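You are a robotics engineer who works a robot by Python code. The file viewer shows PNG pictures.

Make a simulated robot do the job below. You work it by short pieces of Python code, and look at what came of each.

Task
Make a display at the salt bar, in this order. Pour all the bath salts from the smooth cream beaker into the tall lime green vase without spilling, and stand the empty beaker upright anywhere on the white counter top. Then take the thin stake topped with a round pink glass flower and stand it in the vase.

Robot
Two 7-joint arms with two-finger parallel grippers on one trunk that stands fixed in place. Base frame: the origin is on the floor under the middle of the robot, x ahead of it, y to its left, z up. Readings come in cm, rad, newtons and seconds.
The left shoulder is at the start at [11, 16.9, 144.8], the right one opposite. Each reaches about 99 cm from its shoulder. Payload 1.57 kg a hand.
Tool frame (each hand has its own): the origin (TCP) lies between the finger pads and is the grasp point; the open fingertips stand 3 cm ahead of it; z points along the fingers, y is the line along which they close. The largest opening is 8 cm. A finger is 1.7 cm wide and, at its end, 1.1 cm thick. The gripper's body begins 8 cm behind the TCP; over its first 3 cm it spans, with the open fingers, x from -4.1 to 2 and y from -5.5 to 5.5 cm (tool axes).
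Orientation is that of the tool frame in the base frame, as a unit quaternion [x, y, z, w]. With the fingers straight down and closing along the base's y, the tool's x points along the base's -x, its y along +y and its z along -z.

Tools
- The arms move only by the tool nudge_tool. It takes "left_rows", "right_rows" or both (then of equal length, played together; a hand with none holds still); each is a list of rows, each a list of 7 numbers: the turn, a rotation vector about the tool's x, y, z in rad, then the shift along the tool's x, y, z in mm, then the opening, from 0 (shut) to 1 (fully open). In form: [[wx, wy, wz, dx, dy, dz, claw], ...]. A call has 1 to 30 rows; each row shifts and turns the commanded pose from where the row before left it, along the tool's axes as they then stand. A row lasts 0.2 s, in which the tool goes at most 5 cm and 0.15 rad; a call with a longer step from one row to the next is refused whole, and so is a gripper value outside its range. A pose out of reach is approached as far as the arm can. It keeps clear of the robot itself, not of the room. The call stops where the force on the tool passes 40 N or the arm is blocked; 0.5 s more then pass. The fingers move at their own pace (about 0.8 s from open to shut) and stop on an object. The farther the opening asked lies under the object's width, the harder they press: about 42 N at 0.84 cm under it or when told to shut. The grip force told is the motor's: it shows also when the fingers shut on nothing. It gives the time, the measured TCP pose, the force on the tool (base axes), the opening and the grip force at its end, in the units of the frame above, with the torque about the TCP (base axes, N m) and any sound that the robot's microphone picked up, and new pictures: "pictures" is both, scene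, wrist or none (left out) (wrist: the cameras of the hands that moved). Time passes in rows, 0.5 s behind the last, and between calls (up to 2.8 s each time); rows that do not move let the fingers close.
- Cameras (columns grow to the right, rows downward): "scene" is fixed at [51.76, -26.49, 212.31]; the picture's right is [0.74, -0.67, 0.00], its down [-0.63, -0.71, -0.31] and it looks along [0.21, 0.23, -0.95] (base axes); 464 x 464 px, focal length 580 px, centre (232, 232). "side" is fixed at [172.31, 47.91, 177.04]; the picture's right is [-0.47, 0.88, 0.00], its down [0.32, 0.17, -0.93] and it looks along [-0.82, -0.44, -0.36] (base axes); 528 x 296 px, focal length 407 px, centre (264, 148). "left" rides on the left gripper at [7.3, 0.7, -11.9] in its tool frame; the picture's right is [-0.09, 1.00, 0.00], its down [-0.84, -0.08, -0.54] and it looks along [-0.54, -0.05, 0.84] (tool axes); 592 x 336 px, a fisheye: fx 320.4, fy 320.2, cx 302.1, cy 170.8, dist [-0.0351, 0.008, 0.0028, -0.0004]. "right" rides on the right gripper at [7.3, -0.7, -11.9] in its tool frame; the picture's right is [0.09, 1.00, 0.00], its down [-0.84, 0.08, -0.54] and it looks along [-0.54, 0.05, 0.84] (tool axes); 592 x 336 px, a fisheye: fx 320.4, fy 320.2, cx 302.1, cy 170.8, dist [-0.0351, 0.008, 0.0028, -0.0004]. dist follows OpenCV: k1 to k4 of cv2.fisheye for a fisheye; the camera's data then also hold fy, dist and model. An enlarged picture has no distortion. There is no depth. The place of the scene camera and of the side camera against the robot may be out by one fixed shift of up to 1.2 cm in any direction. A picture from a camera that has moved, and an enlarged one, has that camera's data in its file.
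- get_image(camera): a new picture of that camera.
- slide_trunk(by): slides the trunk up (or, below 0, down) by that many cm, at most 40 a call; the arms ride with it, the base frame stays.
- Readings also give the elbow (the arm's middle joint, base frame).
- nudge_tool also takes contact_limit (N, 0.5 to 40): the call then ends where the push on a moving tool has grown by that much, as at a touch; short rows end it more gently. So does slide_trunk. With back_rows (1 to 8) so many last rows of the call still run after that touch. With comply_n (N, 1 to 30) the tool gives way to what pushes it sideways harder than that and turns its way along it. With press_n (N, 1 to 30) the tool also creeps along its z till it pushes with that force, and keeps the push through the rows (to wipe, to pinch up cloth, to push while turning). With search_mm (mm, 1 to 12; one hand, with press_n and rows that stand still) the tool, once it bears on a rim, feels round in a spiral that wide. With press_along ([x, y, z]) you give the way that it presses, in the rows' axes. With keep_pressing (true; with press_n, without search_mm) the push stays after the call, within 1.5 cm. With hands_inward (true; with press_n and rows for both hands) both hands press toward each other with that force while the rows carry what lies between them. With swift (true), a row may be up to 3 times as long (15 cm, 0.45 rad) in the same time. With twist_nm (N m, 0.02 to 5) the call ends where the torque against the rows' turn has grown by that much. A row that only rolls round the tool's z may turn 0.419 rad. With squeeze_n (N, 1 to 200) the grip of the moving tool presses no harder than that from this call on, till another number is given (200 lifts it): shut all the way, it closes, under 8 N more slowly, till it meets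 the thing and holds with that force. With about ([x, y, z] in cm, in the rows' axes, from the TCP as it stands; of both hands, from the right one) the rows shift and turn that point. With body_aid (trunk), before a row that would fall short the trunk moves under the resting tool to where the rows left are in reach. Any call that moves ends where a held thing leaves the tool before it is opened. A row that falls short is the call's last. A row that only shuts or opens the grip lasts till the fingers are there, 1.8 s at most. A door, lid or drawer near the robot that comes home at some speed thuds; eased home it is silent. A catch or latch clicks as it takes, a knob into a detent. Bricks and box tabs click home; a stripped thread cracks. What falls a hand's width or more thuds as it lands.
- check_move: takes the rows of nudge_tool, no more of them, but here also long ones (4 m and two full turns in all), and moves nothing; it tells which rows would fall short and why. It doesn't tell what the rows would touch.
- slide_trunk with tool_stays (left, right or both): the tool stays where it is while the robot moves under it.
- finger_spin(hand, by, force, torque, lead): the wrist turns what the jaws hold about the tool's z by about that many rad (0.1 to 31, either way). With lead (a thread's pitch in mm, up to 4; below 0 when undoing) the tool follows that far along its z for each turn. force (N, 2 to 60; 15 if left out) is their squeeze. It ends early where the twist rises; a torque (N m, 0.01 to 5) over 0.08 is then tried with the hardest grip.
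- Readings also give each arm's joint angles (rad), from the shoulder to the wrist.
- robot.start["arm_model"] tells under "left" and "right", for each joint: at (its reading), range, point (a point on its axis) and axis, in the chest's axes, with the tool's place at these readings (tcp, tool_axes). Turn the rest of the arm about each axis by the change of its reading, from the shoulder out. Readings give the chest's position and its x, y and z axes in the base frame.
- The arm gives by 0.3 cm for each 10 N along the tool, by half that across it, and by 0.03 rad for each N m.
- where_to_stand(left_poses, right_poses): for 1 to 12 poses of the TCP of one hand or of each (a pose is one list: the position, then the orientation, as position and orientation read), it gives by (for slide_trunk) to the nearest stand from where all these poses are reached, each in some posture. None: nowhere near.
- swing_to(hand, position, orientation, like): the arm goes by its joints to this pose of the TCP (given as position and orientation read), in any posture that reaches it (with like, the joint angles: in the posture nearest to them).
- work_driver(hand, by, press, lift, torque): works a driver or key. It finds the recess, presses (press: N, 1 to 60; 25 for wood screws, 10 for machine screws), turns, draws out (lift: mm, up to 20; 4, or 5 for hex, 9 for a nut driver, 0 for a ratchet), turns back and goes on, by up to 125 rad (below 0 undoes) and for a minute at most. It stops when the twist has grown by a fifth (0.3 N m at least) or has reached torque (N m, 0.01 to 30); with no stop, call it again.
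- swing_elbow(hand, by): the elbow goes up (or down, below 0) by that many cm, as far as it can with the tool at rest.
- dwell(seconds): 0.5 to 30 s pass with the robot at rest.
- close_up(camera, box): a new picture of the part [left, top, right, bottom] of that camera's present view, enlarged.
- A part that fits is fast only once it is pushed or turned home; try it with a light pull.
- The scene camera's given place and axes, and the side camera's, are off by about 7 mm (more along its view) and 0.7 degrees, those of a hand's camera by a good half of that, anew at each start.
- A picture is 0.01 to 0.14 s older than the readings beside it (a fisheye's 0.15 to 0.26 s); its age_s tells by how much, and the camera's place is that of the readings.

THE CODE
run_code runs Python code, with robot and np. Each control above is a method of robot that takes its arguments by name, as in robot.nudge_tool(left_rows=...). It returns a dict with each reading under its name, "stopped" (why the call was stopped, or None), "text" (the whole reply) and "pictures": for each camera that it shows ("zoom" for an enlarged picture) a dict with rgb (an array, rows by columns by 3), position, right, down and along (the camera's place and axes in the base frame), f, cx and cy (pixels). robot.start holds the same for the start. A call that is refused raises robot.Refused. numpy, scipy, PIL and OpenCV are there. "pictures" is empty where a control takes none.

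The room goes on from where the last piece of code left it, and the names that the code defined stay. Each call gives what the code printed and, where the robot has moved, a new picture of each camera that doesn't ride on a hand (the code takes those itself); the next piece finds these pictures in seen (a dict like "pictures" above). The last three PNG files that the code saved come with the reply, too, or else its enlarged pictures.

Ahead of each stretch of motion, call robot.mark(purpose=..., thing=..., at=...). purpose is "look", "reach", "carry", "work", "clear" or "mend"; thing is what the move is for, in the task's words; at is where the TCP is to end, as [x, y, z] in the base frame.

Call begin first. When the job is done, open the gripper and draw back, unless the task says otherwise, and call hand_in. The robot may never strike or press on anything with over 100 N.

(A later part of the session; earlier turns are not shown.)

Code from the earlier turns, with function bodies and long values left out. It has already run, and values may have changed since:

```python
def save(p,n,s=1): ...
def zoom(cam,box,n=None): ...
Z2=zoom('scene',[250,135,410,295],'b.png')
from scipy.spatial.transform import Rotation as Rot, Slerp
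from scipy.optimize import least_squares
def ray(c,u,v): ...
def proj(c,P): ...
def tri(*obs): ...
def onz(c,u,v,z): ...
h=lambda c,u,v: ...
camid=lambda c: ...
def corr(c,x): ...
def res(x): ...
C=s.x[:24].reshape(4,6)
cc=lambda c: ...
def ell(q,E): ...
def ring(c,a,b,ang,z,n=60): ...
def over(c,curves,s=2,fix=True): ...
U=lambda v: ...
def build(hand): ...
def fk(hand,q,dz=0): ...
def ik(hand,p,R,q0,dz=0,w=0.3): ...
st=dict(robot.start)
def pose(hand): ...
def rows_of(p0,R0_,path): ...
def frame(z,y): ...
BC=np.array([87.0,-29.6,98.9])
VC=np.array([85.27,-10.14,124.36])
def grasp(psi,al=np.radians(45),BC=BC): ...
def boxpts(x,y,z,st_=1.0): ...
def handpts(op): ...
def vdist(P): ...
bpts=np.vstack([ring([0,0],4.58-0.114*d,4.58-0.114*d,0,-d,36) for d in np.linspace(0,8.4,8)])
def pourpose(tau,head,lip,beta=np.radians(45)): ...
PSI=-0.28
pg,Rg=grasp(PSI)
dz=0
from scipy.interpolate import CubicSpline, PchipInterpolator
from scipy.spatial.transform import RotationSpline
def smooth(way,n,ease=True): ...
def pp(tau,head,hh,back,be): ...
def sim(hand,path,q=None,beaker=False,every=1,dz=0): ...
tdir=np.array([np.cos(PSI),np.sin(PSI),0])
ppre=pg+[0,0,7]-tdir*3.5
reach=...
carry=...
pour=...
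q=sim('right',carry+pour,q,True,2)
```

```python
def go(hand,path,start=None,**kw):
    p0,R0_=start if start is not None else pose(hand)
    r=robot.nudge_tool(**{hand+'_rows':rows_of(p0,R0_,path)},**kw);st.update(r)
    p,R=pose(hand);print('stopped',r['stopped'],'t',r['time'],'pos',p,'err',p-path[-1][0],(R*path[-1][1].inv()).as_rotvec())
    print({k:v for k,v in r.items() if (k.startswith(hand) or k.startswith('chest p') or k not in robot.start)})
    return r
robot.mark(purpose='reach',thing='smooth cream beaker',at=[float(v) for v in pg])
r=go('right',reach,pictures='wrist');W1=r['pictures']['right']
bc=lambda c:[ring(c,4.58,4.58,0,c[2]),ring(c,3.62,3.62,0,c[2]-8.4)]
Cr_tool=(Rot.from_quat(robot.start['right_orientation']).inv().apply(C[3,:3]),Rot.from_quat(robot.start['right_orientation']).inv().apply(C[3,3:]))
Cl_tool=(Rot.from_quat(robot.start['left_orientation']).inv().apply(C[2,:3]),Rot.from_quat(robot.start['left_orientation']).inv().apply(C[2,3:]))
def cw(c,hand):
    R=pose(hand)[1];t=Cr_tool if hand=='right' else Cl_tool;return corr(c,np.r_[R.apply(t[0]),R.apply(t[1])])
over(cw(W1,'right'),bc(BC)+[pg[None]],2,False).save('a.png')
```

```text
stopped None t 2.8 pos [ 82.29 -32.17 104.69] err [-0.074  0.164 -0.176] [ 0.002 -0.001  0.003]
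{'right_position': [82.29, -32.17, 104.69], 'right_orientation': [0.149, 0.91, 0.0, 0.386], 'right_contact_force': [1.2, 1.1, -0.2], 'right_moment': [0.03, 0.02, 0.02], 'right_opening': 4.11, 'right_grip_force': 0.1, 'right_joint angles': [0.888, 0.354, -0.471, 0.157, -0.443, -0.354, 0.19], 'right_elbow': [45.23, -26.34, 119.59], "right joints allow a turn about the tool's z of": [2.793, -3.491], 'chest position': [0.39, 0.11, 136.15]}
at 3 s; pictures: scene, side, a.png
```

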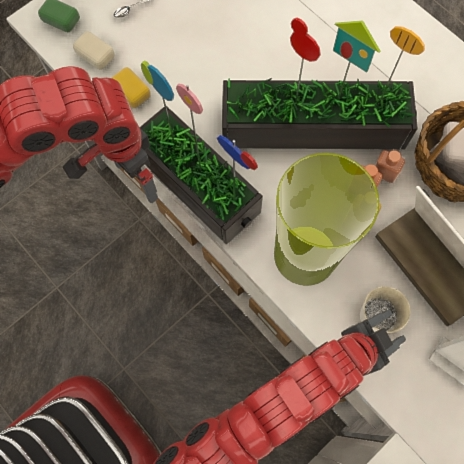

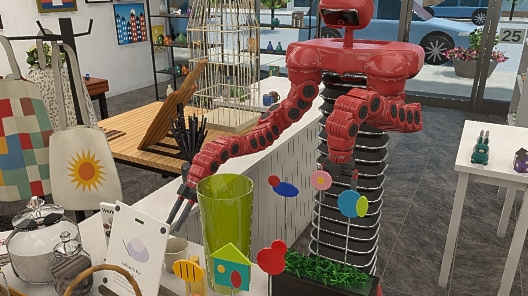

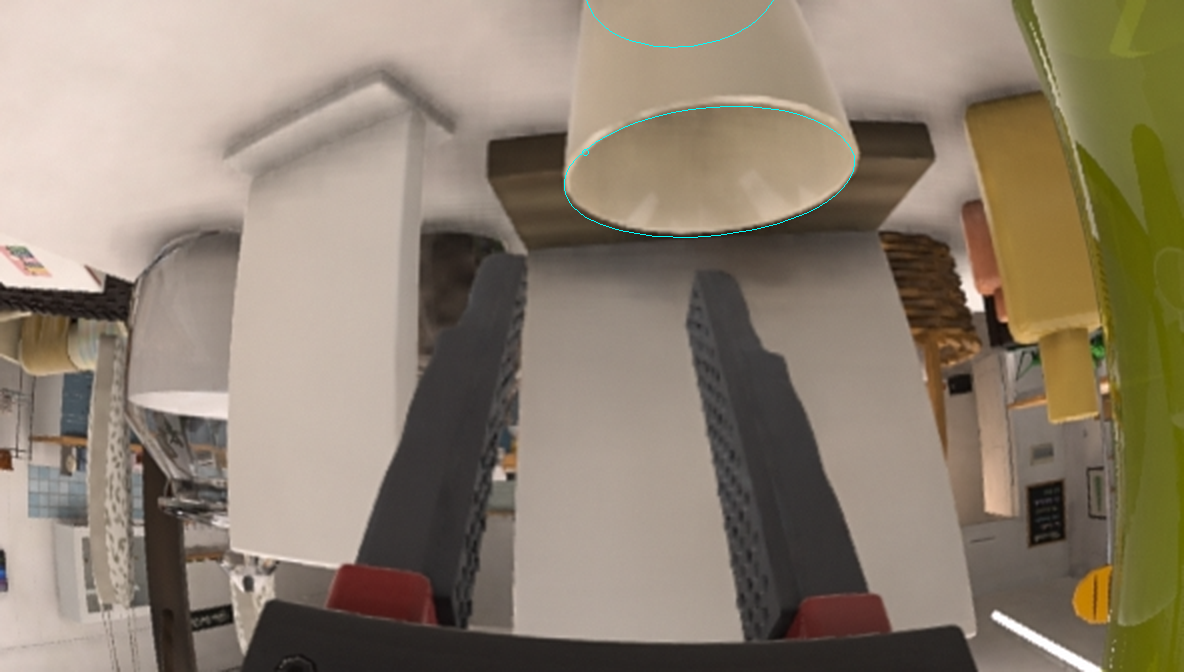

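```python
ZW=robot.close_up(camera='right',box=[230,10,450,190])['pictures']['zoom']
p,R=pose('right');o=st['right_opening']/2
tips=[R.apply(np.array([[.85,s*o,-3],[.85,s*o,3],[-.85,s*o,3],[-.85,s*o,-3]]))+p for s in(1,-1)]
over(cw(ZW,'right'),bc(BC)+tips,2,False).save('a.png')
c=cw(W1,'right')
rp=[(565,185),(590,138),(650,107),(735,95),(810,110),(857,157),(820,205),(750,230),(680,234),(600,220)]
f=lambda x:[np.hypot(*(onz(c,u/2,v/2,x[2])[:2]-x[:2]))-4.58 for u,v in rp]
s_=least_squares(f,BC);print(s_.x,s_.fun)
```

```text
[ 86.391 -29.511  99.025] [-0.089  0.003  0.116  0.095 -0.081 -0.13  -0.01   0.181 -0.036 -0.069]
at 3 s; pictures: a.png
```

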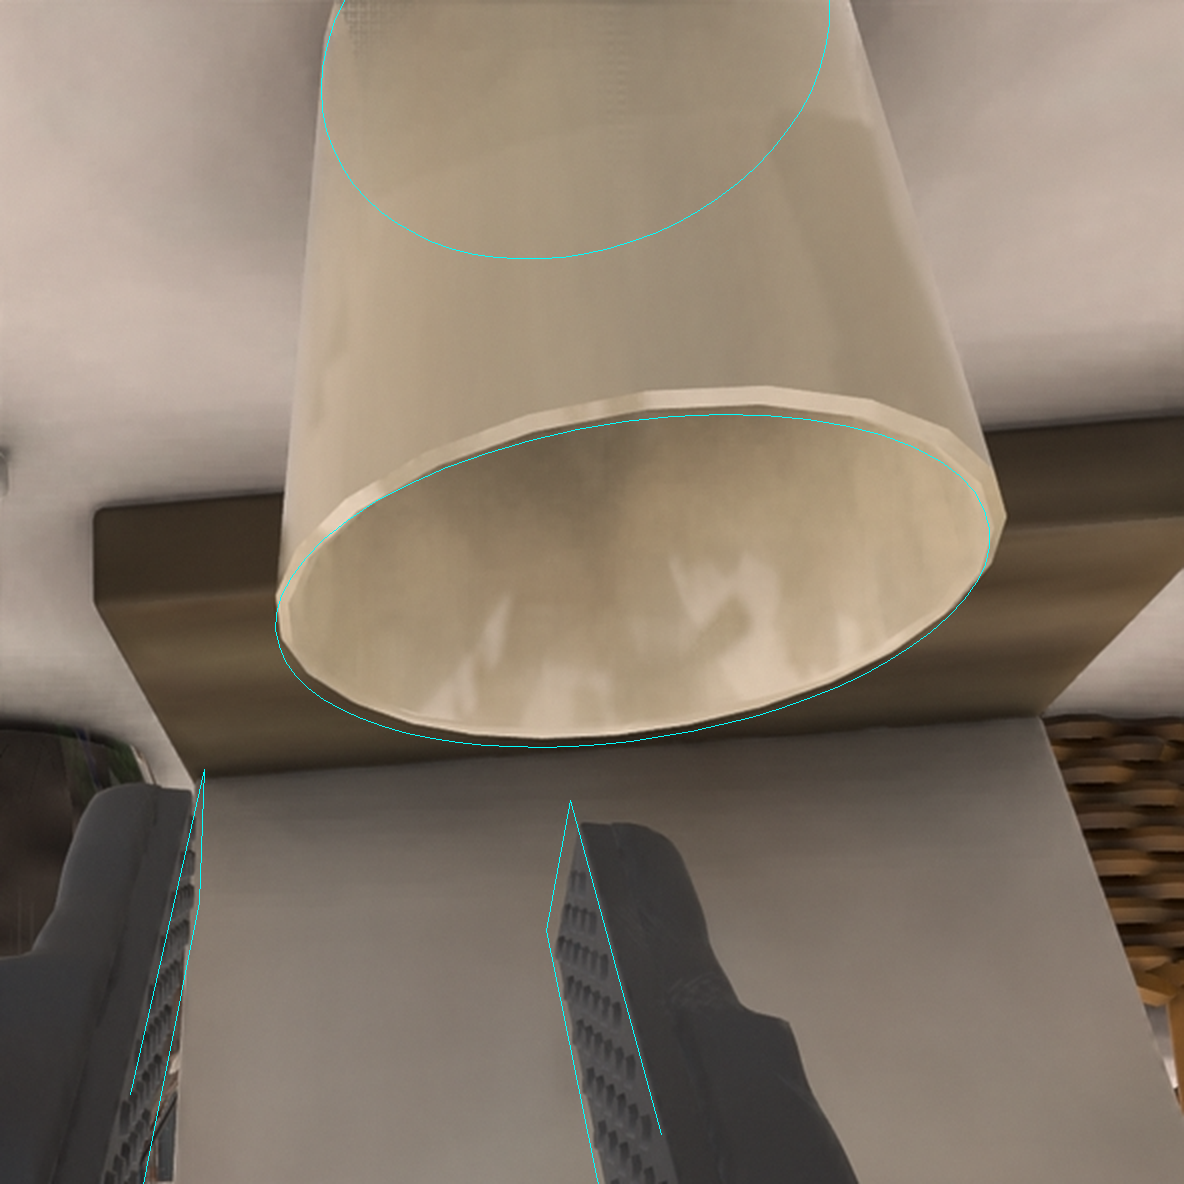

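```python
BC=np.array([86.6,-29.52,98.92]);pg,Rg=grasp(PSI,BC=BC)
down=smooth([(*pose('right'),0.5),(pg,Rg,0.4)],7)
print(robot.check_move(right_rows=rows_of(*pose('right'),down))['text'])
r=go('right',down+[(pg,Rg,g) for g in(0.36,0.26,0.16,0.0,0.0)],pictures='wrist');W2=r['pictures']['right']
over(cw(W2,'right'),bc(BC),2,False).save('a.png')
z=robot.close_up(camera='scene',box=[335,265,435,365])['pictures']['zoom'];over(z,bc(BC)).save('b.png')
```

```text
every row is in reach
stopped None t 6.0 pos [ 85.45 -33.52  97.97] err [ 0.122 -0.299  0.084] [ 0.002  0.007 -0.005]
{'left_mean force': [-0.22, -0.07, 0.2], 'right_position': [85.45, -33.52, 97.97], 'right_orientation': [0.153, 0.911, -0.002, 0.382], 'right_contact_force': [0.8, -0.8, 2.5], 'right_mean force': [0.3, -0.1, 1.16], 'right_moment': [0.03, 0.04, -0.01], 'right_opening': 0.92, 'right_grip_force': 42.1, 'right_joint angles': [0.621, 0.461, -0.258, -0.014, -0.197, -0.19, 0.304], 'right_elbow': [49.33, -28.52, 121.31], "right joints allow a turn about the tool's z of": [3.142, -3.316], 'chest position': [0.43, 0.09, 136.15]}
at 6 s; pictures: scene, side, a.png, b.png
```

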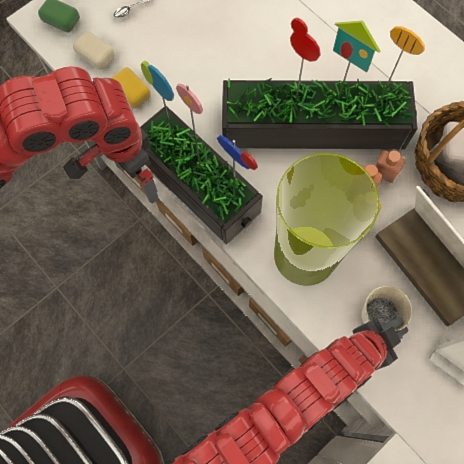

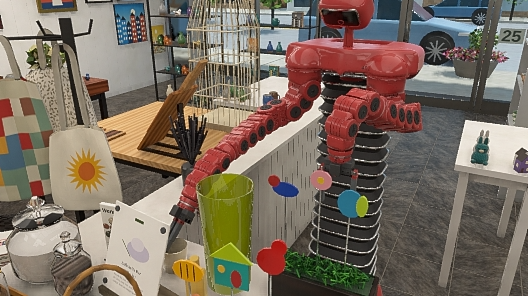

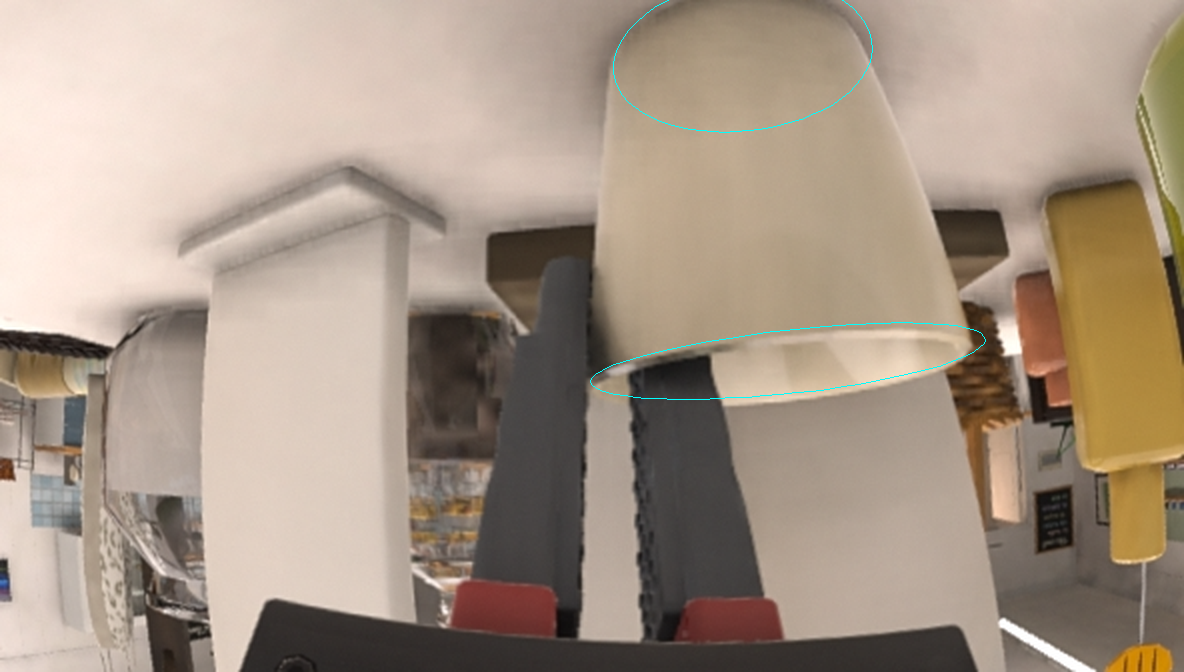

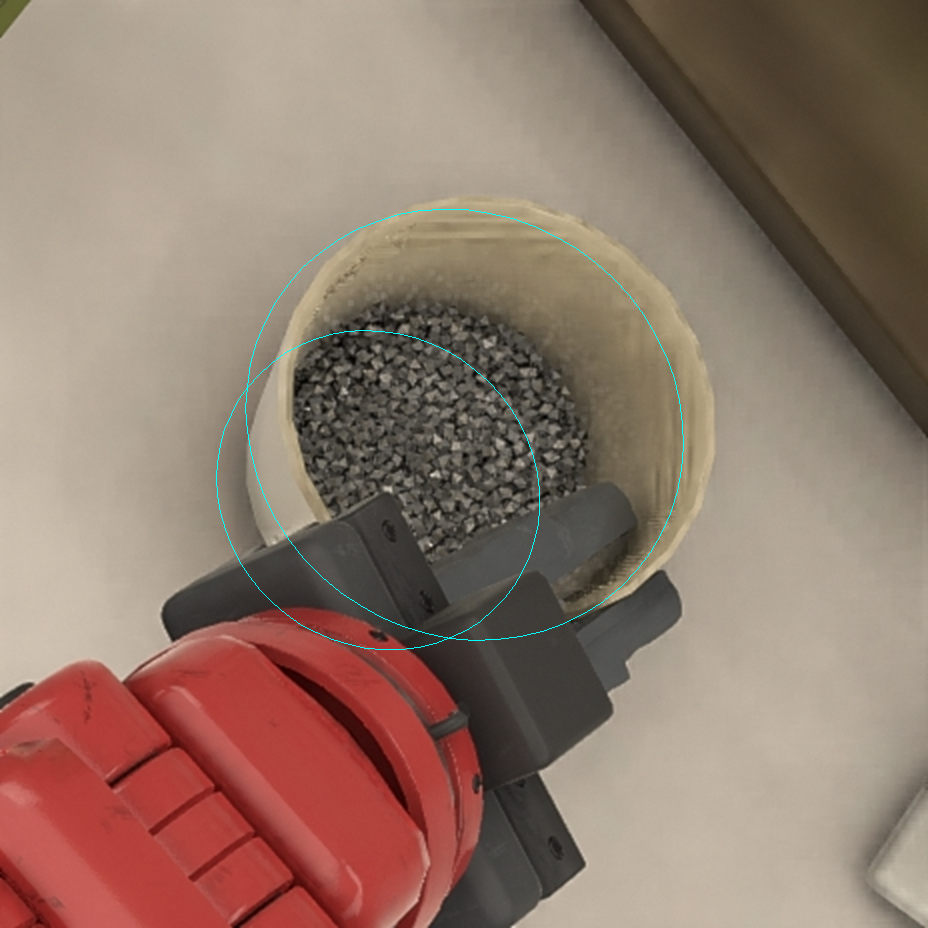

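```python
pg,Rg=pose('right');BC=np.array([87.0,-29.9,98.95])
robot.mark(purpose='carry',thing='smooth cream beaker',at=[float(v) for v in pp(50,-0.08,7.5,5,-12)[0]])
lift=smooth([(pg,Rg,0),(pg+[-0.6,0,9],Rg,0)],5)
r=go('right',lift,pictures='wrist');W3=r['pictures']['right']
def held():
    p,R=pose('right');Rb=R*Rg.inv();return [Rb.apply(c-pg)+p for c in bc(BC)]
over(cw(W3,'right'),held(),2,False).save('a.png')
```

```text
stopped None t 7.7 pos [ 84.67 -33.65 106.84] err [-0.18 -0.13 -0.13] [-0.005  0.002 -0.002]
{'right_position': [84.67, -33.65, 106.84], 'right_orientation': [0.153, 0.912, -0.005, 0.382], 'right_contact_force': [-0.2, 0.1, -2.5], 'right_moment': [-0.09, 0.02, 0.04], 'right_opening': 0.9, 'right_grip_force': 42.0, 'right_joint angles': [0.892, 0.483, -0.443, 0.031, -0.25, -0.281, 0.374], 'right_elbow': [47.45, -29.89, 125.9], "right joints allow a turn about the tool's z of": [2.793, -3.316], 'chest position': [0.46, 0.07, 136.11]}
at 8 s; pictures: scene, side, a.png
```

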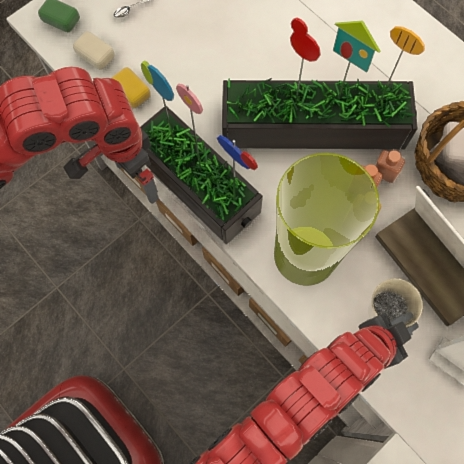

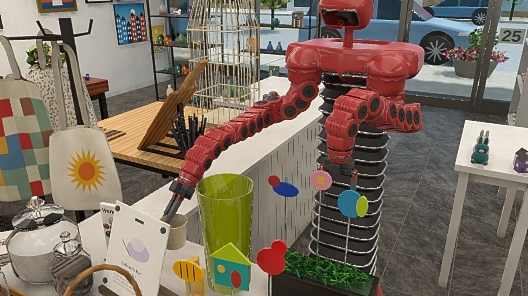

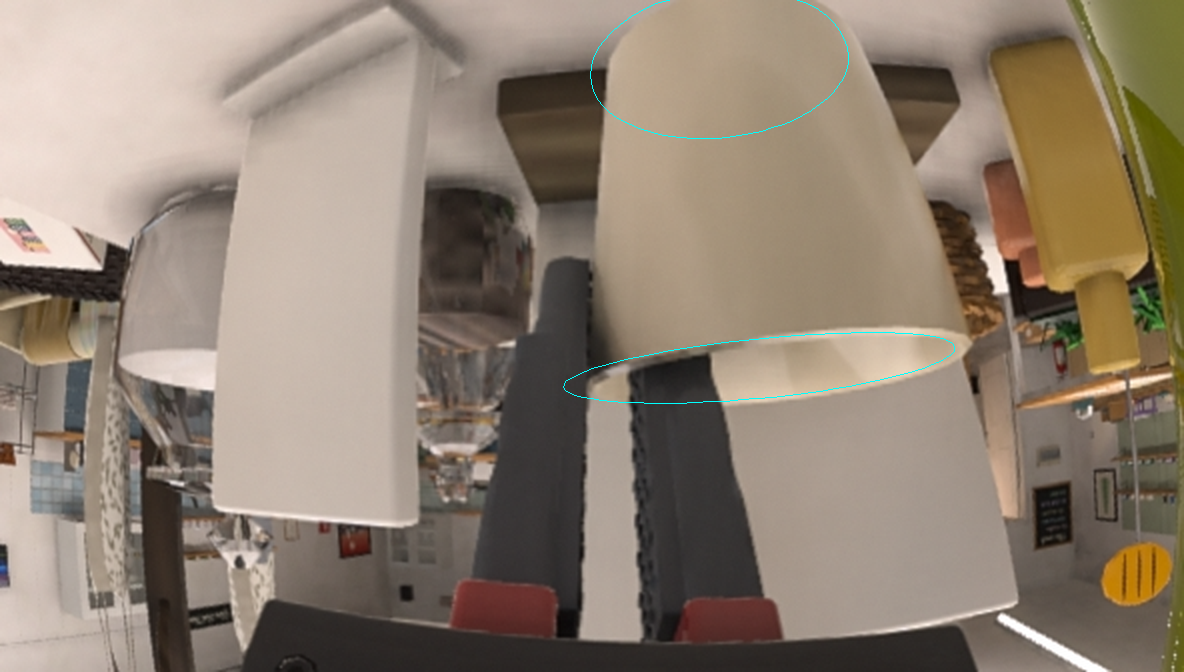

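```python
BC=np.array([87.15,-29.58,98.92])
carry=smooth([(*pose('right'),0),(np.array([83,-32.8,124]),Rg,0),(np.array([83.5,-28.2,135]),pp(15,-0.15,0,0,-25)[1],0),pp(50,-0.08,7.5,4.5,-12)],18)
pour=smooth([pp(50,-0.08,7.5,4.5,-12),pp(75,0,4,2.7,3),pp(90,0.05,2.5,2.3,11),pp(105,0.08,2.5,2.3,18),pp(120,0.1,3,2,24),pp(135,0.1,4.2,1.5,30)],28)
q=sim('right',carry+pour,None,True,3)
ck=robot.check_move(right_rows=rows_of(*pose('right'),(carry+pour)[1::2]))['text'];print(ck)
ck2=robot.check_move(right_rows=rows_of(*pose('right'),carry+pour[:12]))['text'];print(ck2)
if ck==ck2=='every row is in reach':
    r=go('right',carry,pictures='both')
    vr=[ring(VC,8.24,8.24,0,VC[2])]
    over(cw(r['pictures']['right'],'right'),held()+vr,2,False).save('a.png')
    over(robot.close_up(camera='scene',box=[250,110,464,324])['pictures']['zoom'],held()+vr).save('b.png')
    over(robot.close_up(camera='side',box=[130,100,310,220])['pictures']['zoom'],held()+vr).save('c.png')
```

```text
0 [ 84.5 -33.7 108.4] [ 0.87  0.49 -0.43  0.03 -0.21 -0.29  0.36] 0.0 hand 10.3 arm 12.4 bk 7.8 tilt 0.0
3 [ 83.4 -33.4 118.9] [ 0.9   0.52 -0.45  0.1  -0.13 -0.41  0.35] 0.0 hand 9.7 arm 15.3 bk 6.9 tilt 1.0
6 [ 82.8 -31.5 128.7] [ 0.86  0.58 -0.42  0.12 -0.01 -0.46  0.29] 0.0 hand 11.9 arm 20.5 bk 5.3 tilt 3.0
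9 [ 83.5 -28.1 135.1] [ 0.84  0.64 -0.43  0.11  0.06 -0.45  0.11] 0.0 hand 11.7 arm 23.3 bk 4.3 tilt 15.0
12 [ 85.8 -24.5 137.8] [ 0.75  0.65 -0.42  0.1  -0.01 -0.41 -0.12] 0.0 hand 11.9 arm 22.5 bk 4.2 tilt 30.0
15 [ 89. -21. 138.] [ 0.65  0.65 -0.4   0.06 -0.08 -0.34 -0.35] 0.0 hand 11.3 arm 19.4 bk 4.0 tilt 45.0
18 [ 90.3 -19.5 137.8] [ 0.61  0.65 -0.38  0.05 -0.11 -0.3  -0.46] 0.0 hand 11.0 arm 17.9 bk 4.0 tilt 51.0
21 [ 89.9 -17.8 137.4] [ 0.68  0.65 -0.45  0.05 -0.15 -0.28 -0.57] 0.0 hand 10.4 arm 16.9 bk 3.6 tilt 59.0
24 [ 89.5 -16.  137. ] [ 0.74  0.65 -0.5   0.05 -0.18 -0.26 -0.69] 0.0 hand 9.7 arm 15.9 bk 3.3 tilt 68.0
27 [ 88.9 -14.3 136.5] [ 0.81  0.65 -0.56  0.04 -0.23 -0.24 -0.8 ] 0.0 hand 8.8 arm 14.9 bk 3.0 tilt 77.0
30 [ 88.2 -12.7 135.8] [ 0.89  0.65 -0.62  0.04 -0.31 -0.21 -0.88] 0.0 hand 7.9 arm 13.7 bk 2.9 tilt 86.0
33 [ 87.4 -11.2 135.5] [ 0.84  0.52 -0.63  0.12 -0.54 -0.25 -1.27] 0.0 hand 6.6 arm 12.9 bk 3.5 tilt 96.0
36 [ 86.4  -9.9 135.5] [ 0.74  0.42 -0.63  0.19 -0.66 -0.24 -1.67] 0.0 hand 5.3 arm 12.2 bk 4.5 tilt 106.0
39 [ 85.1  -8.7 135.3] [ 0.65  0.35 -0.63  0.24 -0.69 -0.22 -2.05] 0.0 hand 4.1 arm 11.6 bk 5.6 tilt 117.0
42 [ 83.7  -7.6 135.2] [ 0.58  0.29 -0.63  0.27 -0.68 -0.17 -2.38] 0.0 hand 3.1 arm 11.2 bk 6.6 tilt 127.0
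45 [ 82.8  -6.8 135.2] [ 0.54  0.26 -0.63  0.28 -0.61 -0.13 -2.62] 0.0 hand 2.6 arm 11.0 bk 7.1 tilt 135.0
every row is in reach
every row is in reach
stopped None t 12.0 pos [ 90.12 -19.36 138.04] err [-0.197  0.347  0.241] [ 0.007 -0.005  0.006]
{'right_position': [90.12, -19.36, 138.04], 'right_orientation': [-0.303, 0.779, -0.235, 0.497], 'right_contact_force': [0.6, -0.8, -2.3], 'right_moment': [0.0, 0.09, 0.0], 'right_opening': 0.89, 'right_grip_force': 42.1, 'right_joint angles': [0.466, 0.569, -0.309, 0.148, -0.185, -0.379, -0.576], 'right_elbow': [50.02, -20.67, 138.36], "right joints allow a turn about the tool's z of": [4.014, -2.443], 'chest position': [0.45, 0.1, 136.18]}
at 13 s; pictures: scene, side, a.png, b.png, c.png
```

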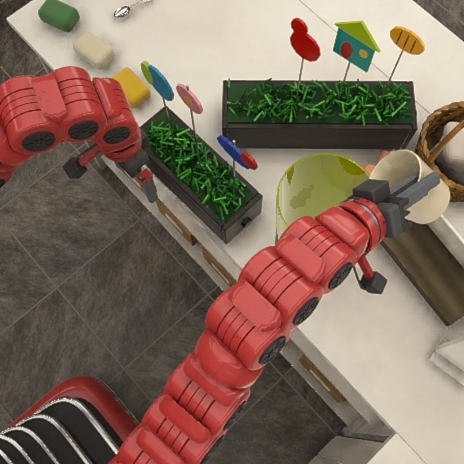

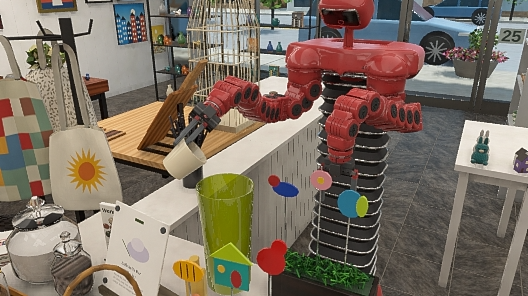

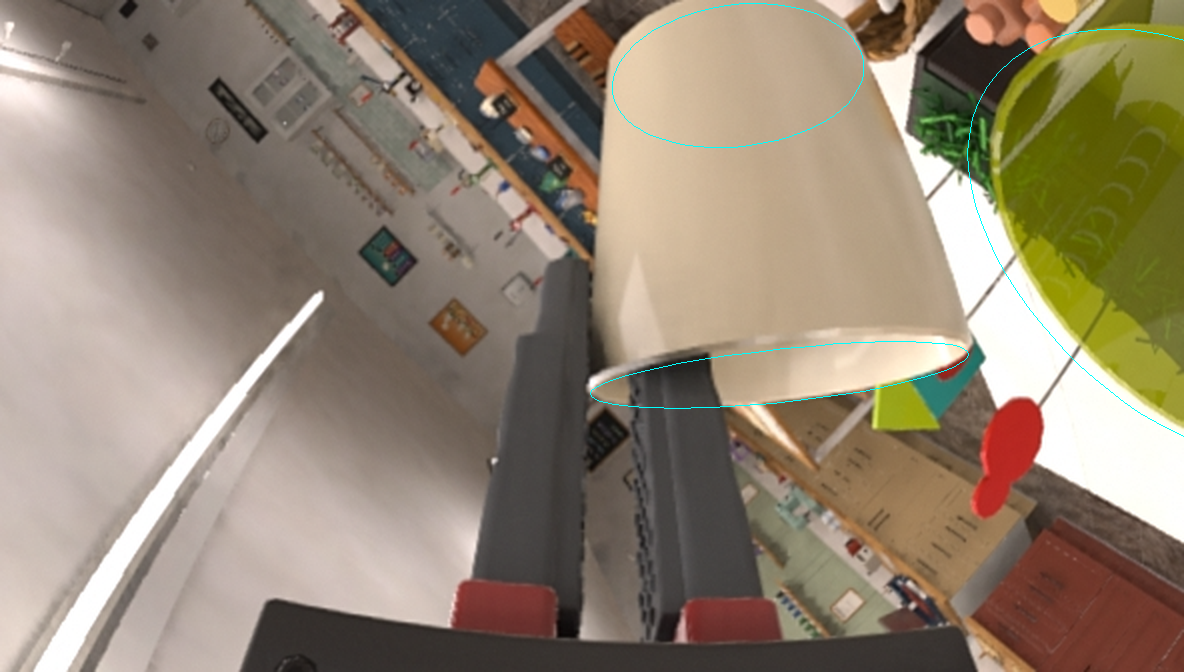

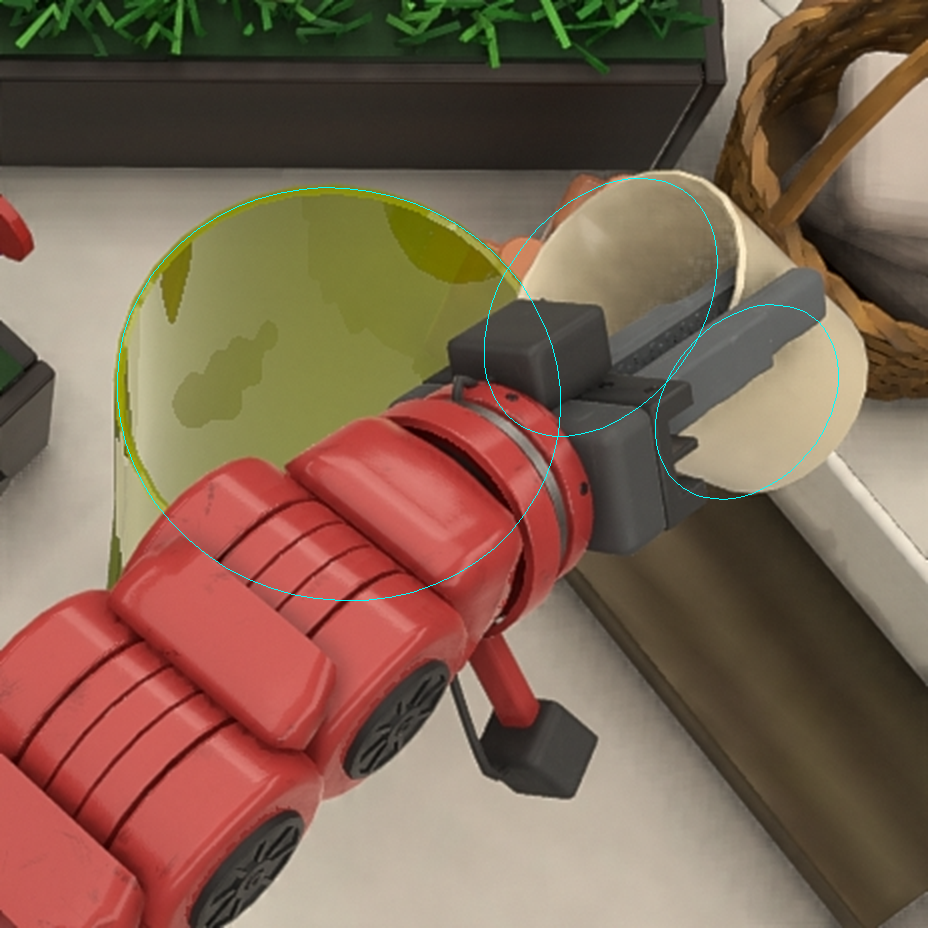

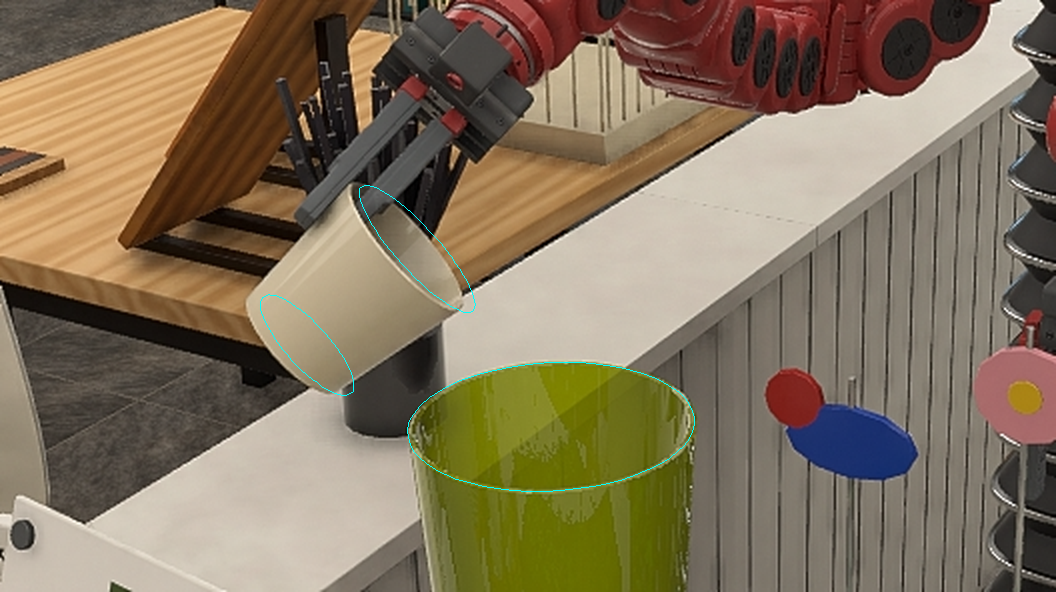

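```python
VC_cam=VC.copy();VC=VC+[-0.5,0.65,-0.1]
pour=smooth([(*pose('right'),0),pp(75,0,4,2.5,3),pp(90,0.05,2.5,2.2,11),pp(105,0.08,2.3,2.2,18),pp(120,0.1,2.8,2,24),pp(135,0.1,4.2,1.5,30)],30)
ck=robot.check_move(right_rows=rows_of(*pose('right'),pour))['text'];print(ck)
if ck=='every row is in reach':
    robot.mark(purpose='work',thing='pour the bath salts from the beaker into the lime green vase',at=[float(v) for v in pour[-1][0]])
    r=go('right',pour,pictures='both')
    save(r['pictures']['right'],'a.png',2)
    save(robot.close_up(camera='scene',box=[230,100,430,300])['pictures']['zoom'],'b.png',2)
    save(robot.close_up(camera='side',box=[130,110,330,296])['pictures']['zoom'],'c.png',2.5)
```

```text
every row is in reach
stopped None t 21.8 pos [ 82.09  -6.17 135.05] err [-0.202 -0.014 -0.063] [-0.002 -0.001  0.002]
{'right_position': [82.09, -6.17, 135.05], 'right_orientation': [0.594, -0.21, 0.702, -0.332], 'right_contact_force': [0.3, 0.8, -1.2], 'right_moment': [0.05, 0.11, -0.01], 'right_opening': 0.9, 'right_grip_force': 42.7, 'right_joint angles': [0.513, 0.244, -0.649, 0.297, -0.586, -0.133, -2.73], 'right_elbow': [40.8, -8.11, 120.58], "right joints allow a turn about the tool's z of": [5.585, -0.175], 'chest position': [0.53, 0.04, 136.32]}
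at 22 s; pictures: scene, side, a.png, b.png, c.png
```

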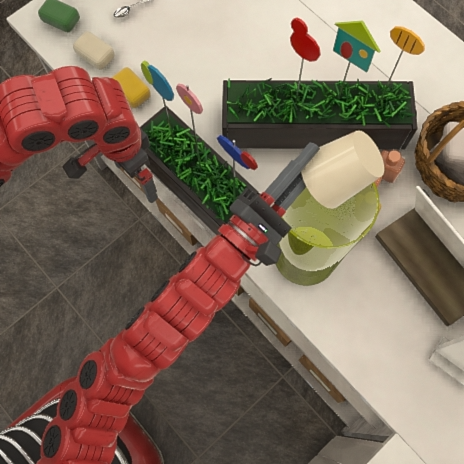

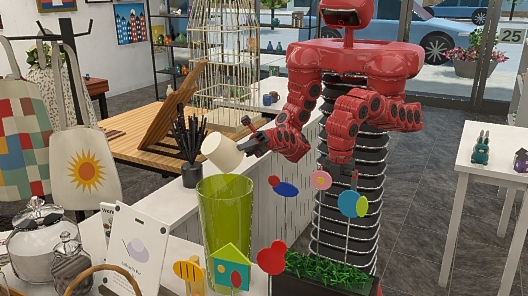

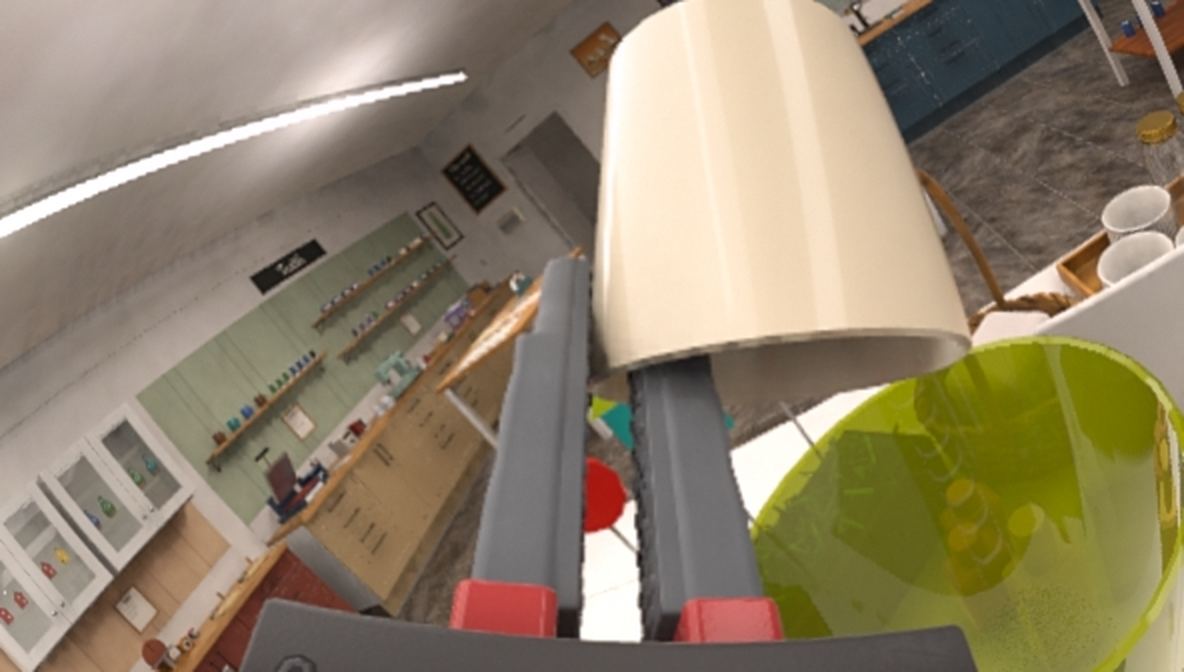

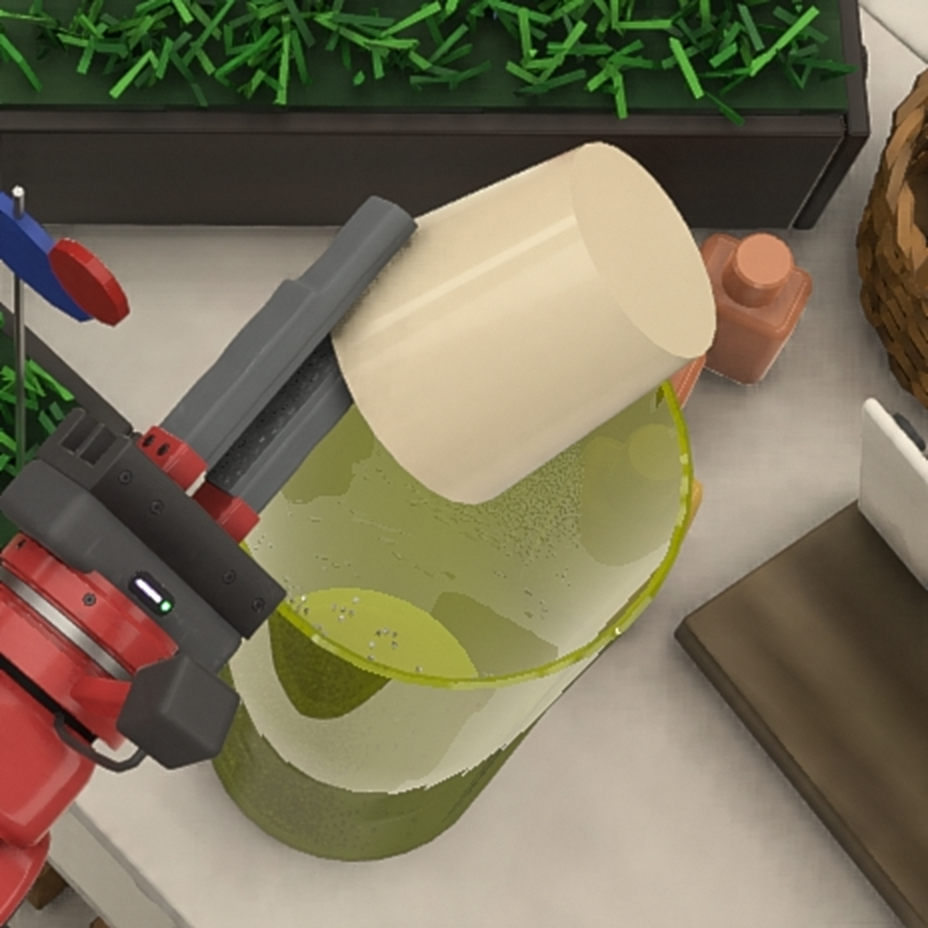

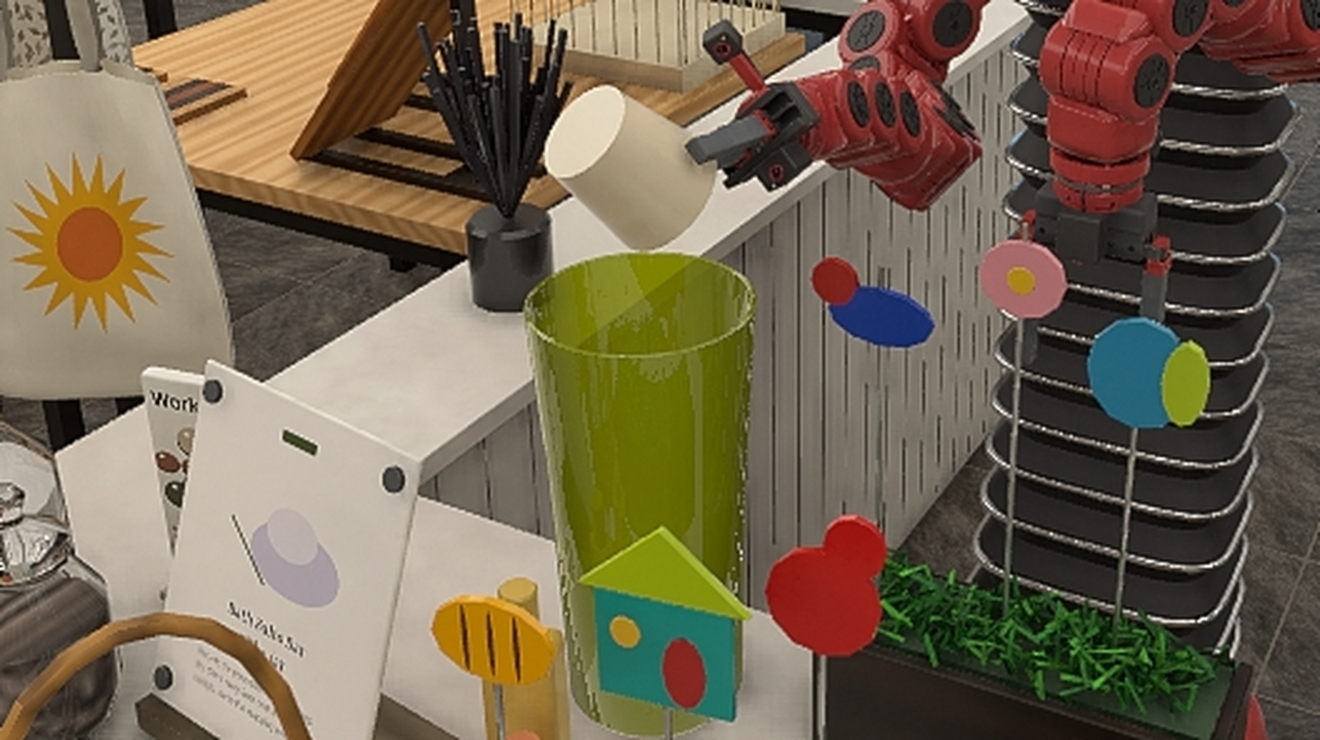

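```python
ZV=robot.close_up(camera='scene',box=[265,210,355,300])['pictures']['zoom']
over(ZV,[ring(VC_cam,6.2,6.2,0,90.5)]).save('a.png')
for z in (91,92,93,94,95,96):
    print(z,[np.hypot(*(onz(cc(Z2),u,v,z)[:2]-VC_cam[:2])).round(2) for u,v in[(122,271),(160,266),(205,281),(241,322)]])
r=robot.dwell(seconds=0.5);print(r['text'])
```

```text
91 [np.float64(6.81), np.float64(6.52), np.float64(6.24), np.float64(6.18)]
92 [np.float64(6.55), np.float64(6.19), np.float64(5.89), np.float64(5.93)]
93 [np.float64(6.31), np.float64(5.86), np.float64(5.54), np.float64(5.69)]
94 [np.float64(6.07), np.float64(5.53), np.float64(5.19), np.float64(5.47)]
95 [np.float64(5.84), np.float64(5.21), np.float64(4.85), np.float64(5.25)]
96 [np.float64(5.63), np.float64(4.89), np.float64(4.5), np.float64(5.05)]
time: 22.3
left_position: [65.49, 16.88, 118.55]
left_orientation: [-0.001, 1.0, 0.0, 0.0]
left_contact_force: [-0.1, -0.2, -0.4]
left_mean force: [0.14, 0.43, 0.39]
left_moment: [0.01, 0.03, 0.01]
left_opening: 8.01
left_grip_force: 0.0
left_joint angles: [0.841, 0.644, -0.52, 0.084, 0.351, -0.688, 0.342]
left_elbow: [46.93, 23.65, 140.48]
right_position: [82.1, -6.13, 135.03]
right_orientation: [0.595, -0.209, 0.702, -0.331]
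right_contact_force: [-0.4, -0.8, -1.7]
right_mean force: [-0.09, 0.3, -1.48]
right_moment: [0.08, 0.09, -0.02]
right_opening: 0.9
right_grip_force: 41.9
right_joint angles: [0.513, 0.244, -0.649, 0.297, -0.588, -0.133, -2.73]
right_elbow: [40.88, -7.87, 120.22]
trunk travel left (down, up): [-76.2, 12.8]
chest position: [0.54, 0.04, 136.32]
chest axes: [[1.0, 0.0, -0.0035], [0.0, 1.0, -0.0004], [0.0035, 0.0004, 1.0]]
at 22 s; pictures: scene, side, a.png
```

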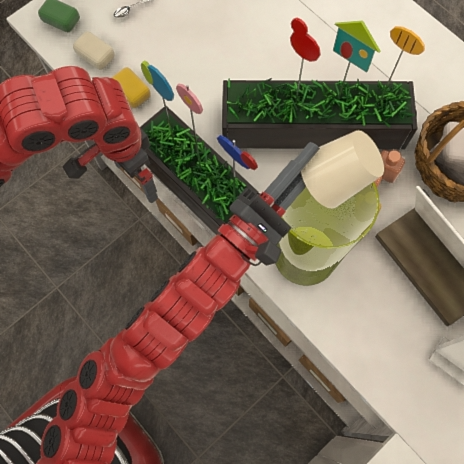

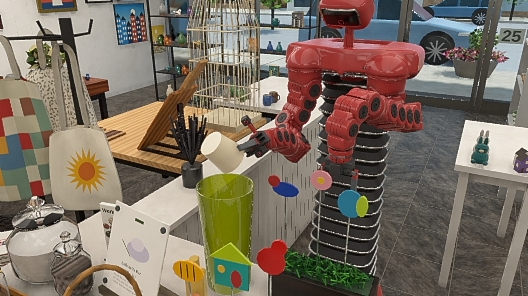

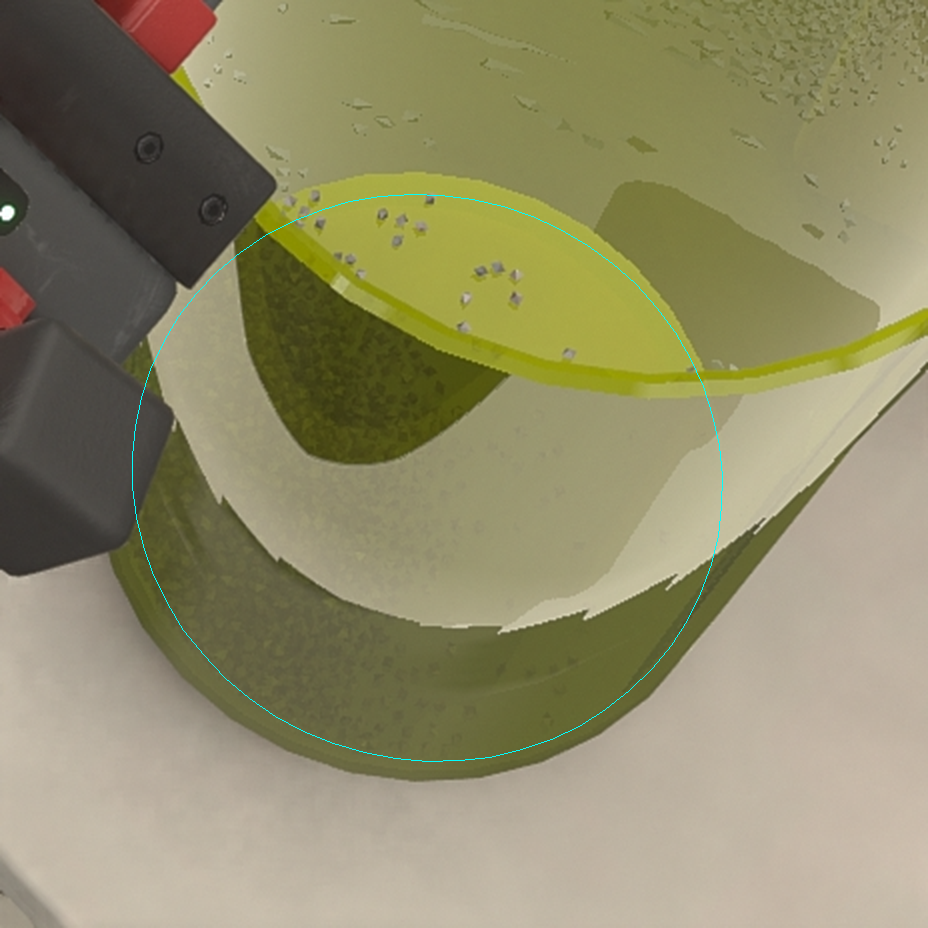

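```python
pset=pg+np.array([-1.5,0,0])
back=smooth([(*pose('right'),0),pp(105,0.08,3.5,2.2,18),pp(75,0,4.5,2.5,3),pp(50,-0.08,7.5,4.5,-12),(np.array([83.5,-28.2,135]),pp(15,-0.15,0,0,-25)[1],0),(np.array([82.8,-32.8,123]),Rg,0),(pset+[-0.3,0,9],Rg,0),(pset+[0,0,1.0],Rg,0)],30,ease='out')
rw=np.array(rows_of(*pose('right'),back));print(np.linalg.norm(rw[:,:3],axis=1).max(),np.linalg.norm(rw[:,3:6],axis=1).max())
q=sim('right',back,None,True,2)
ck=robot.check_move(right_rows=rw.tolist())['text'];print(ck)
```

```text
0.13103158461890355 45.052622496907254
0 [ 83.1  -6.9 135.4] [ 0.44  0.29 -0.58  0.31 -0.63 -0.18 -2.44] 0.0 hand 3.2 arm 11.3 bk 6.7 tilt 128.0
2 [ 84.9  -8.3 136.1] [ 0.42  0.35 -0.51  0.3  -0.58 -0.27 -2.09] 0.0 hand 5.0 arm 12.2 bk 6.0 tilt 114.0
4 [ 86.4  -9.9 136.6] [ 0.42  0.4  -0.45  0.28 -0.47 -0.33 -1.79] 0.0 hand 7.0 arm 13.4 bk 5.0 tilt 101.0
6 [ 87.4 -11.7 136.8] [ 0.39  0.44 -0.38  0.26 -0.38 -0.37 -1.5 ] 0.0 hand 8.9 arm 14.6 bk 4.0 tilt 88.0
8 [ 88.4 -13.7 137. ] [ 0.34  0.48 -0.31  0.24 -0.31 -0.39 -1.22] 0.0 hand 9.4 arm 15.5 bk 3.4 tilt 76.0
10 [ 89.5 -15.9 137.2] [ 0.29  0.51 -0.24  0.21 -0.24 -0.39 -0.96] 0.0 hand 10.1 arm 16.2 bk 3.4 tilt 64.0
12 [ 89.9 -18.4 137.6] [ 0.25  0.53 -0.18  0.19 -0.18 -0.4  -0.73] 0.0 hand 10.8 arm 17.5 bk 3.9 tilt 53.0
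14 [ 88.8 -21.2 138. ] [ 0.22  0.55 -0.13  0.19 -0.13 -0.44 -0.54] 0.0 hand 11.6 arm 19.7 bk 4.3 tilt 41.0
16 [ 86.4 -24.1 137.8] [ 0.21  0.55 -0.09  0.22 -0.08 -0.5  -0.37] 0.0 hand 12.2 arm 22.2 bk 4.5 tilt 30.0
18 [ 84.1 -27.2 136.1] [ 0.21  0.54 -0.05  0.24 -0.03 -0.55 -0.21] 0.0 hand 12.2 arm 23.4 bk 4.8 tilt 19.0
20 [ 82.8 -30.  132. ] [ 0.21  0.51 -0.02  0.26  0.02 -0.57 -0.04] 0.0 hand 12.0 arm 22.2 bk 5.3 tilt 9.0
22 [ 82.7 -32.3 125.5] [ 0.22  0.47  0.01  0.26  0.05 -0.56  0.09] 0.0 hand 11.2 arm 18.9 bk 6.2 tilt 1.0
24 [ 83.1 -33.4 117.4] [ 0.23  0.42  0.01  0.26  0.06 -0.51  0.13] 0.0 hand 10.3 arm 15.0 bk 7.6 tilt 1.0
26 [ 83.6 -33.5 108.4] [ 0.23  0.37  0.01  0.24  0.06 -0.43  0.1 ] 0.0 hand 11.0 arm 13.1 bk 8.3 tilt 0.0
28 [ 83.9 -33.5 100.7] [ 0.24  0.36  0.01  0.19  0.07 -0.35  0.08] 0.0 hand 11.4 arm 13.5 bk 8.9 tilt 0.0
29 [ 84.  -33.5  99. ] [ 0.24  0.36  0.01  0.17  0.07 -0.32  0.07] 0.0 hand 11.5 arm 13.6 bk 9.0 tilt 0.0
every row is in reach
at 22 s; pictures: scene, side
```

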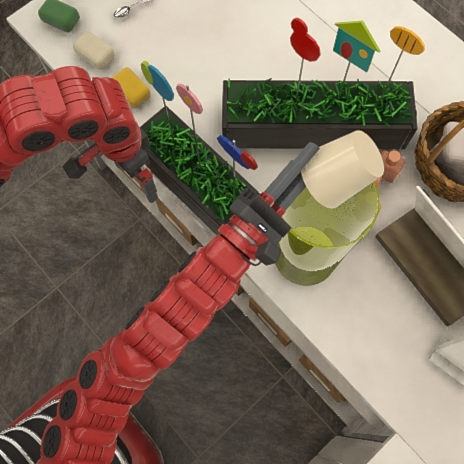

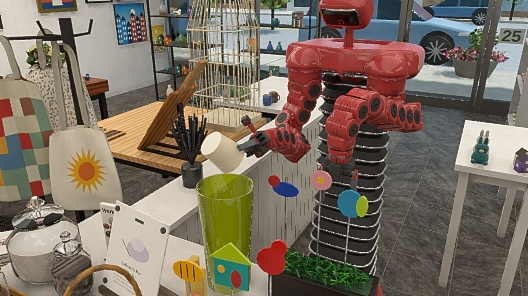

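```python
back=smooth([(*pose('right'),0),pp(105,0.08,4.5,2.2,18),pp(75,0,5.7,2.5,3),pp(50,-0.08,8.3,4.5,-14),(np.array([83.5,-28.8,135.3]),pp(15,-0.15,0,0,-25)[1],0),(np.array([82.8,-33,123]),Rg,0),(pset+[-0.3,0,9],Rg,0),(pset+[0,0,1.3],Rg,0)],30,ease='out')
ck=robot.check_move(right_rows=rows_of(*pose('right'),back))['text'];print(ck)
if ck=='every row is in reach':
    robot.mark(purpose='carry',thing='empty beaker',at=[float(v) for v in pset])
    r=go('right',back,pictures='wrist')
    save(r['pictures']['right'],'a.png',2)
    save(robot.close_up(camera='scene',box=[335,265,435,365])['pictures']['zoom'],'b.png',2)
```

```text
every row is in reach
stopped None t 29.6 pos [ 84.14 -33.86  99.27] err [ 0.19 -0.34  0.  ] [-0.005  0.005 -0.002]
{'right_position': [84.14, -33.86, 99.27], 'right_orientation': [0.153, 0.912, -0.005, 0.38], 'right_contact_force': [-0.4, -0.2, -0.8], 'right_moment': [-0.08, 0.01, 0.01], 'right_opening': 0.89, 'right_grip_force': 41.7, 'right_joint angles': [0.211, 0.353, 0.024, 0.183, 0.086, -0.337, 0.072], 'right_elbow': [47.44, -26.08, 115.93], "right joints allow a turn about the tool's z of": [3.316, -3.316], 'chest position': [0.61, 0.04, 136.33]}
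at 30 s; pictures: scene, side, a.png, b.png
```

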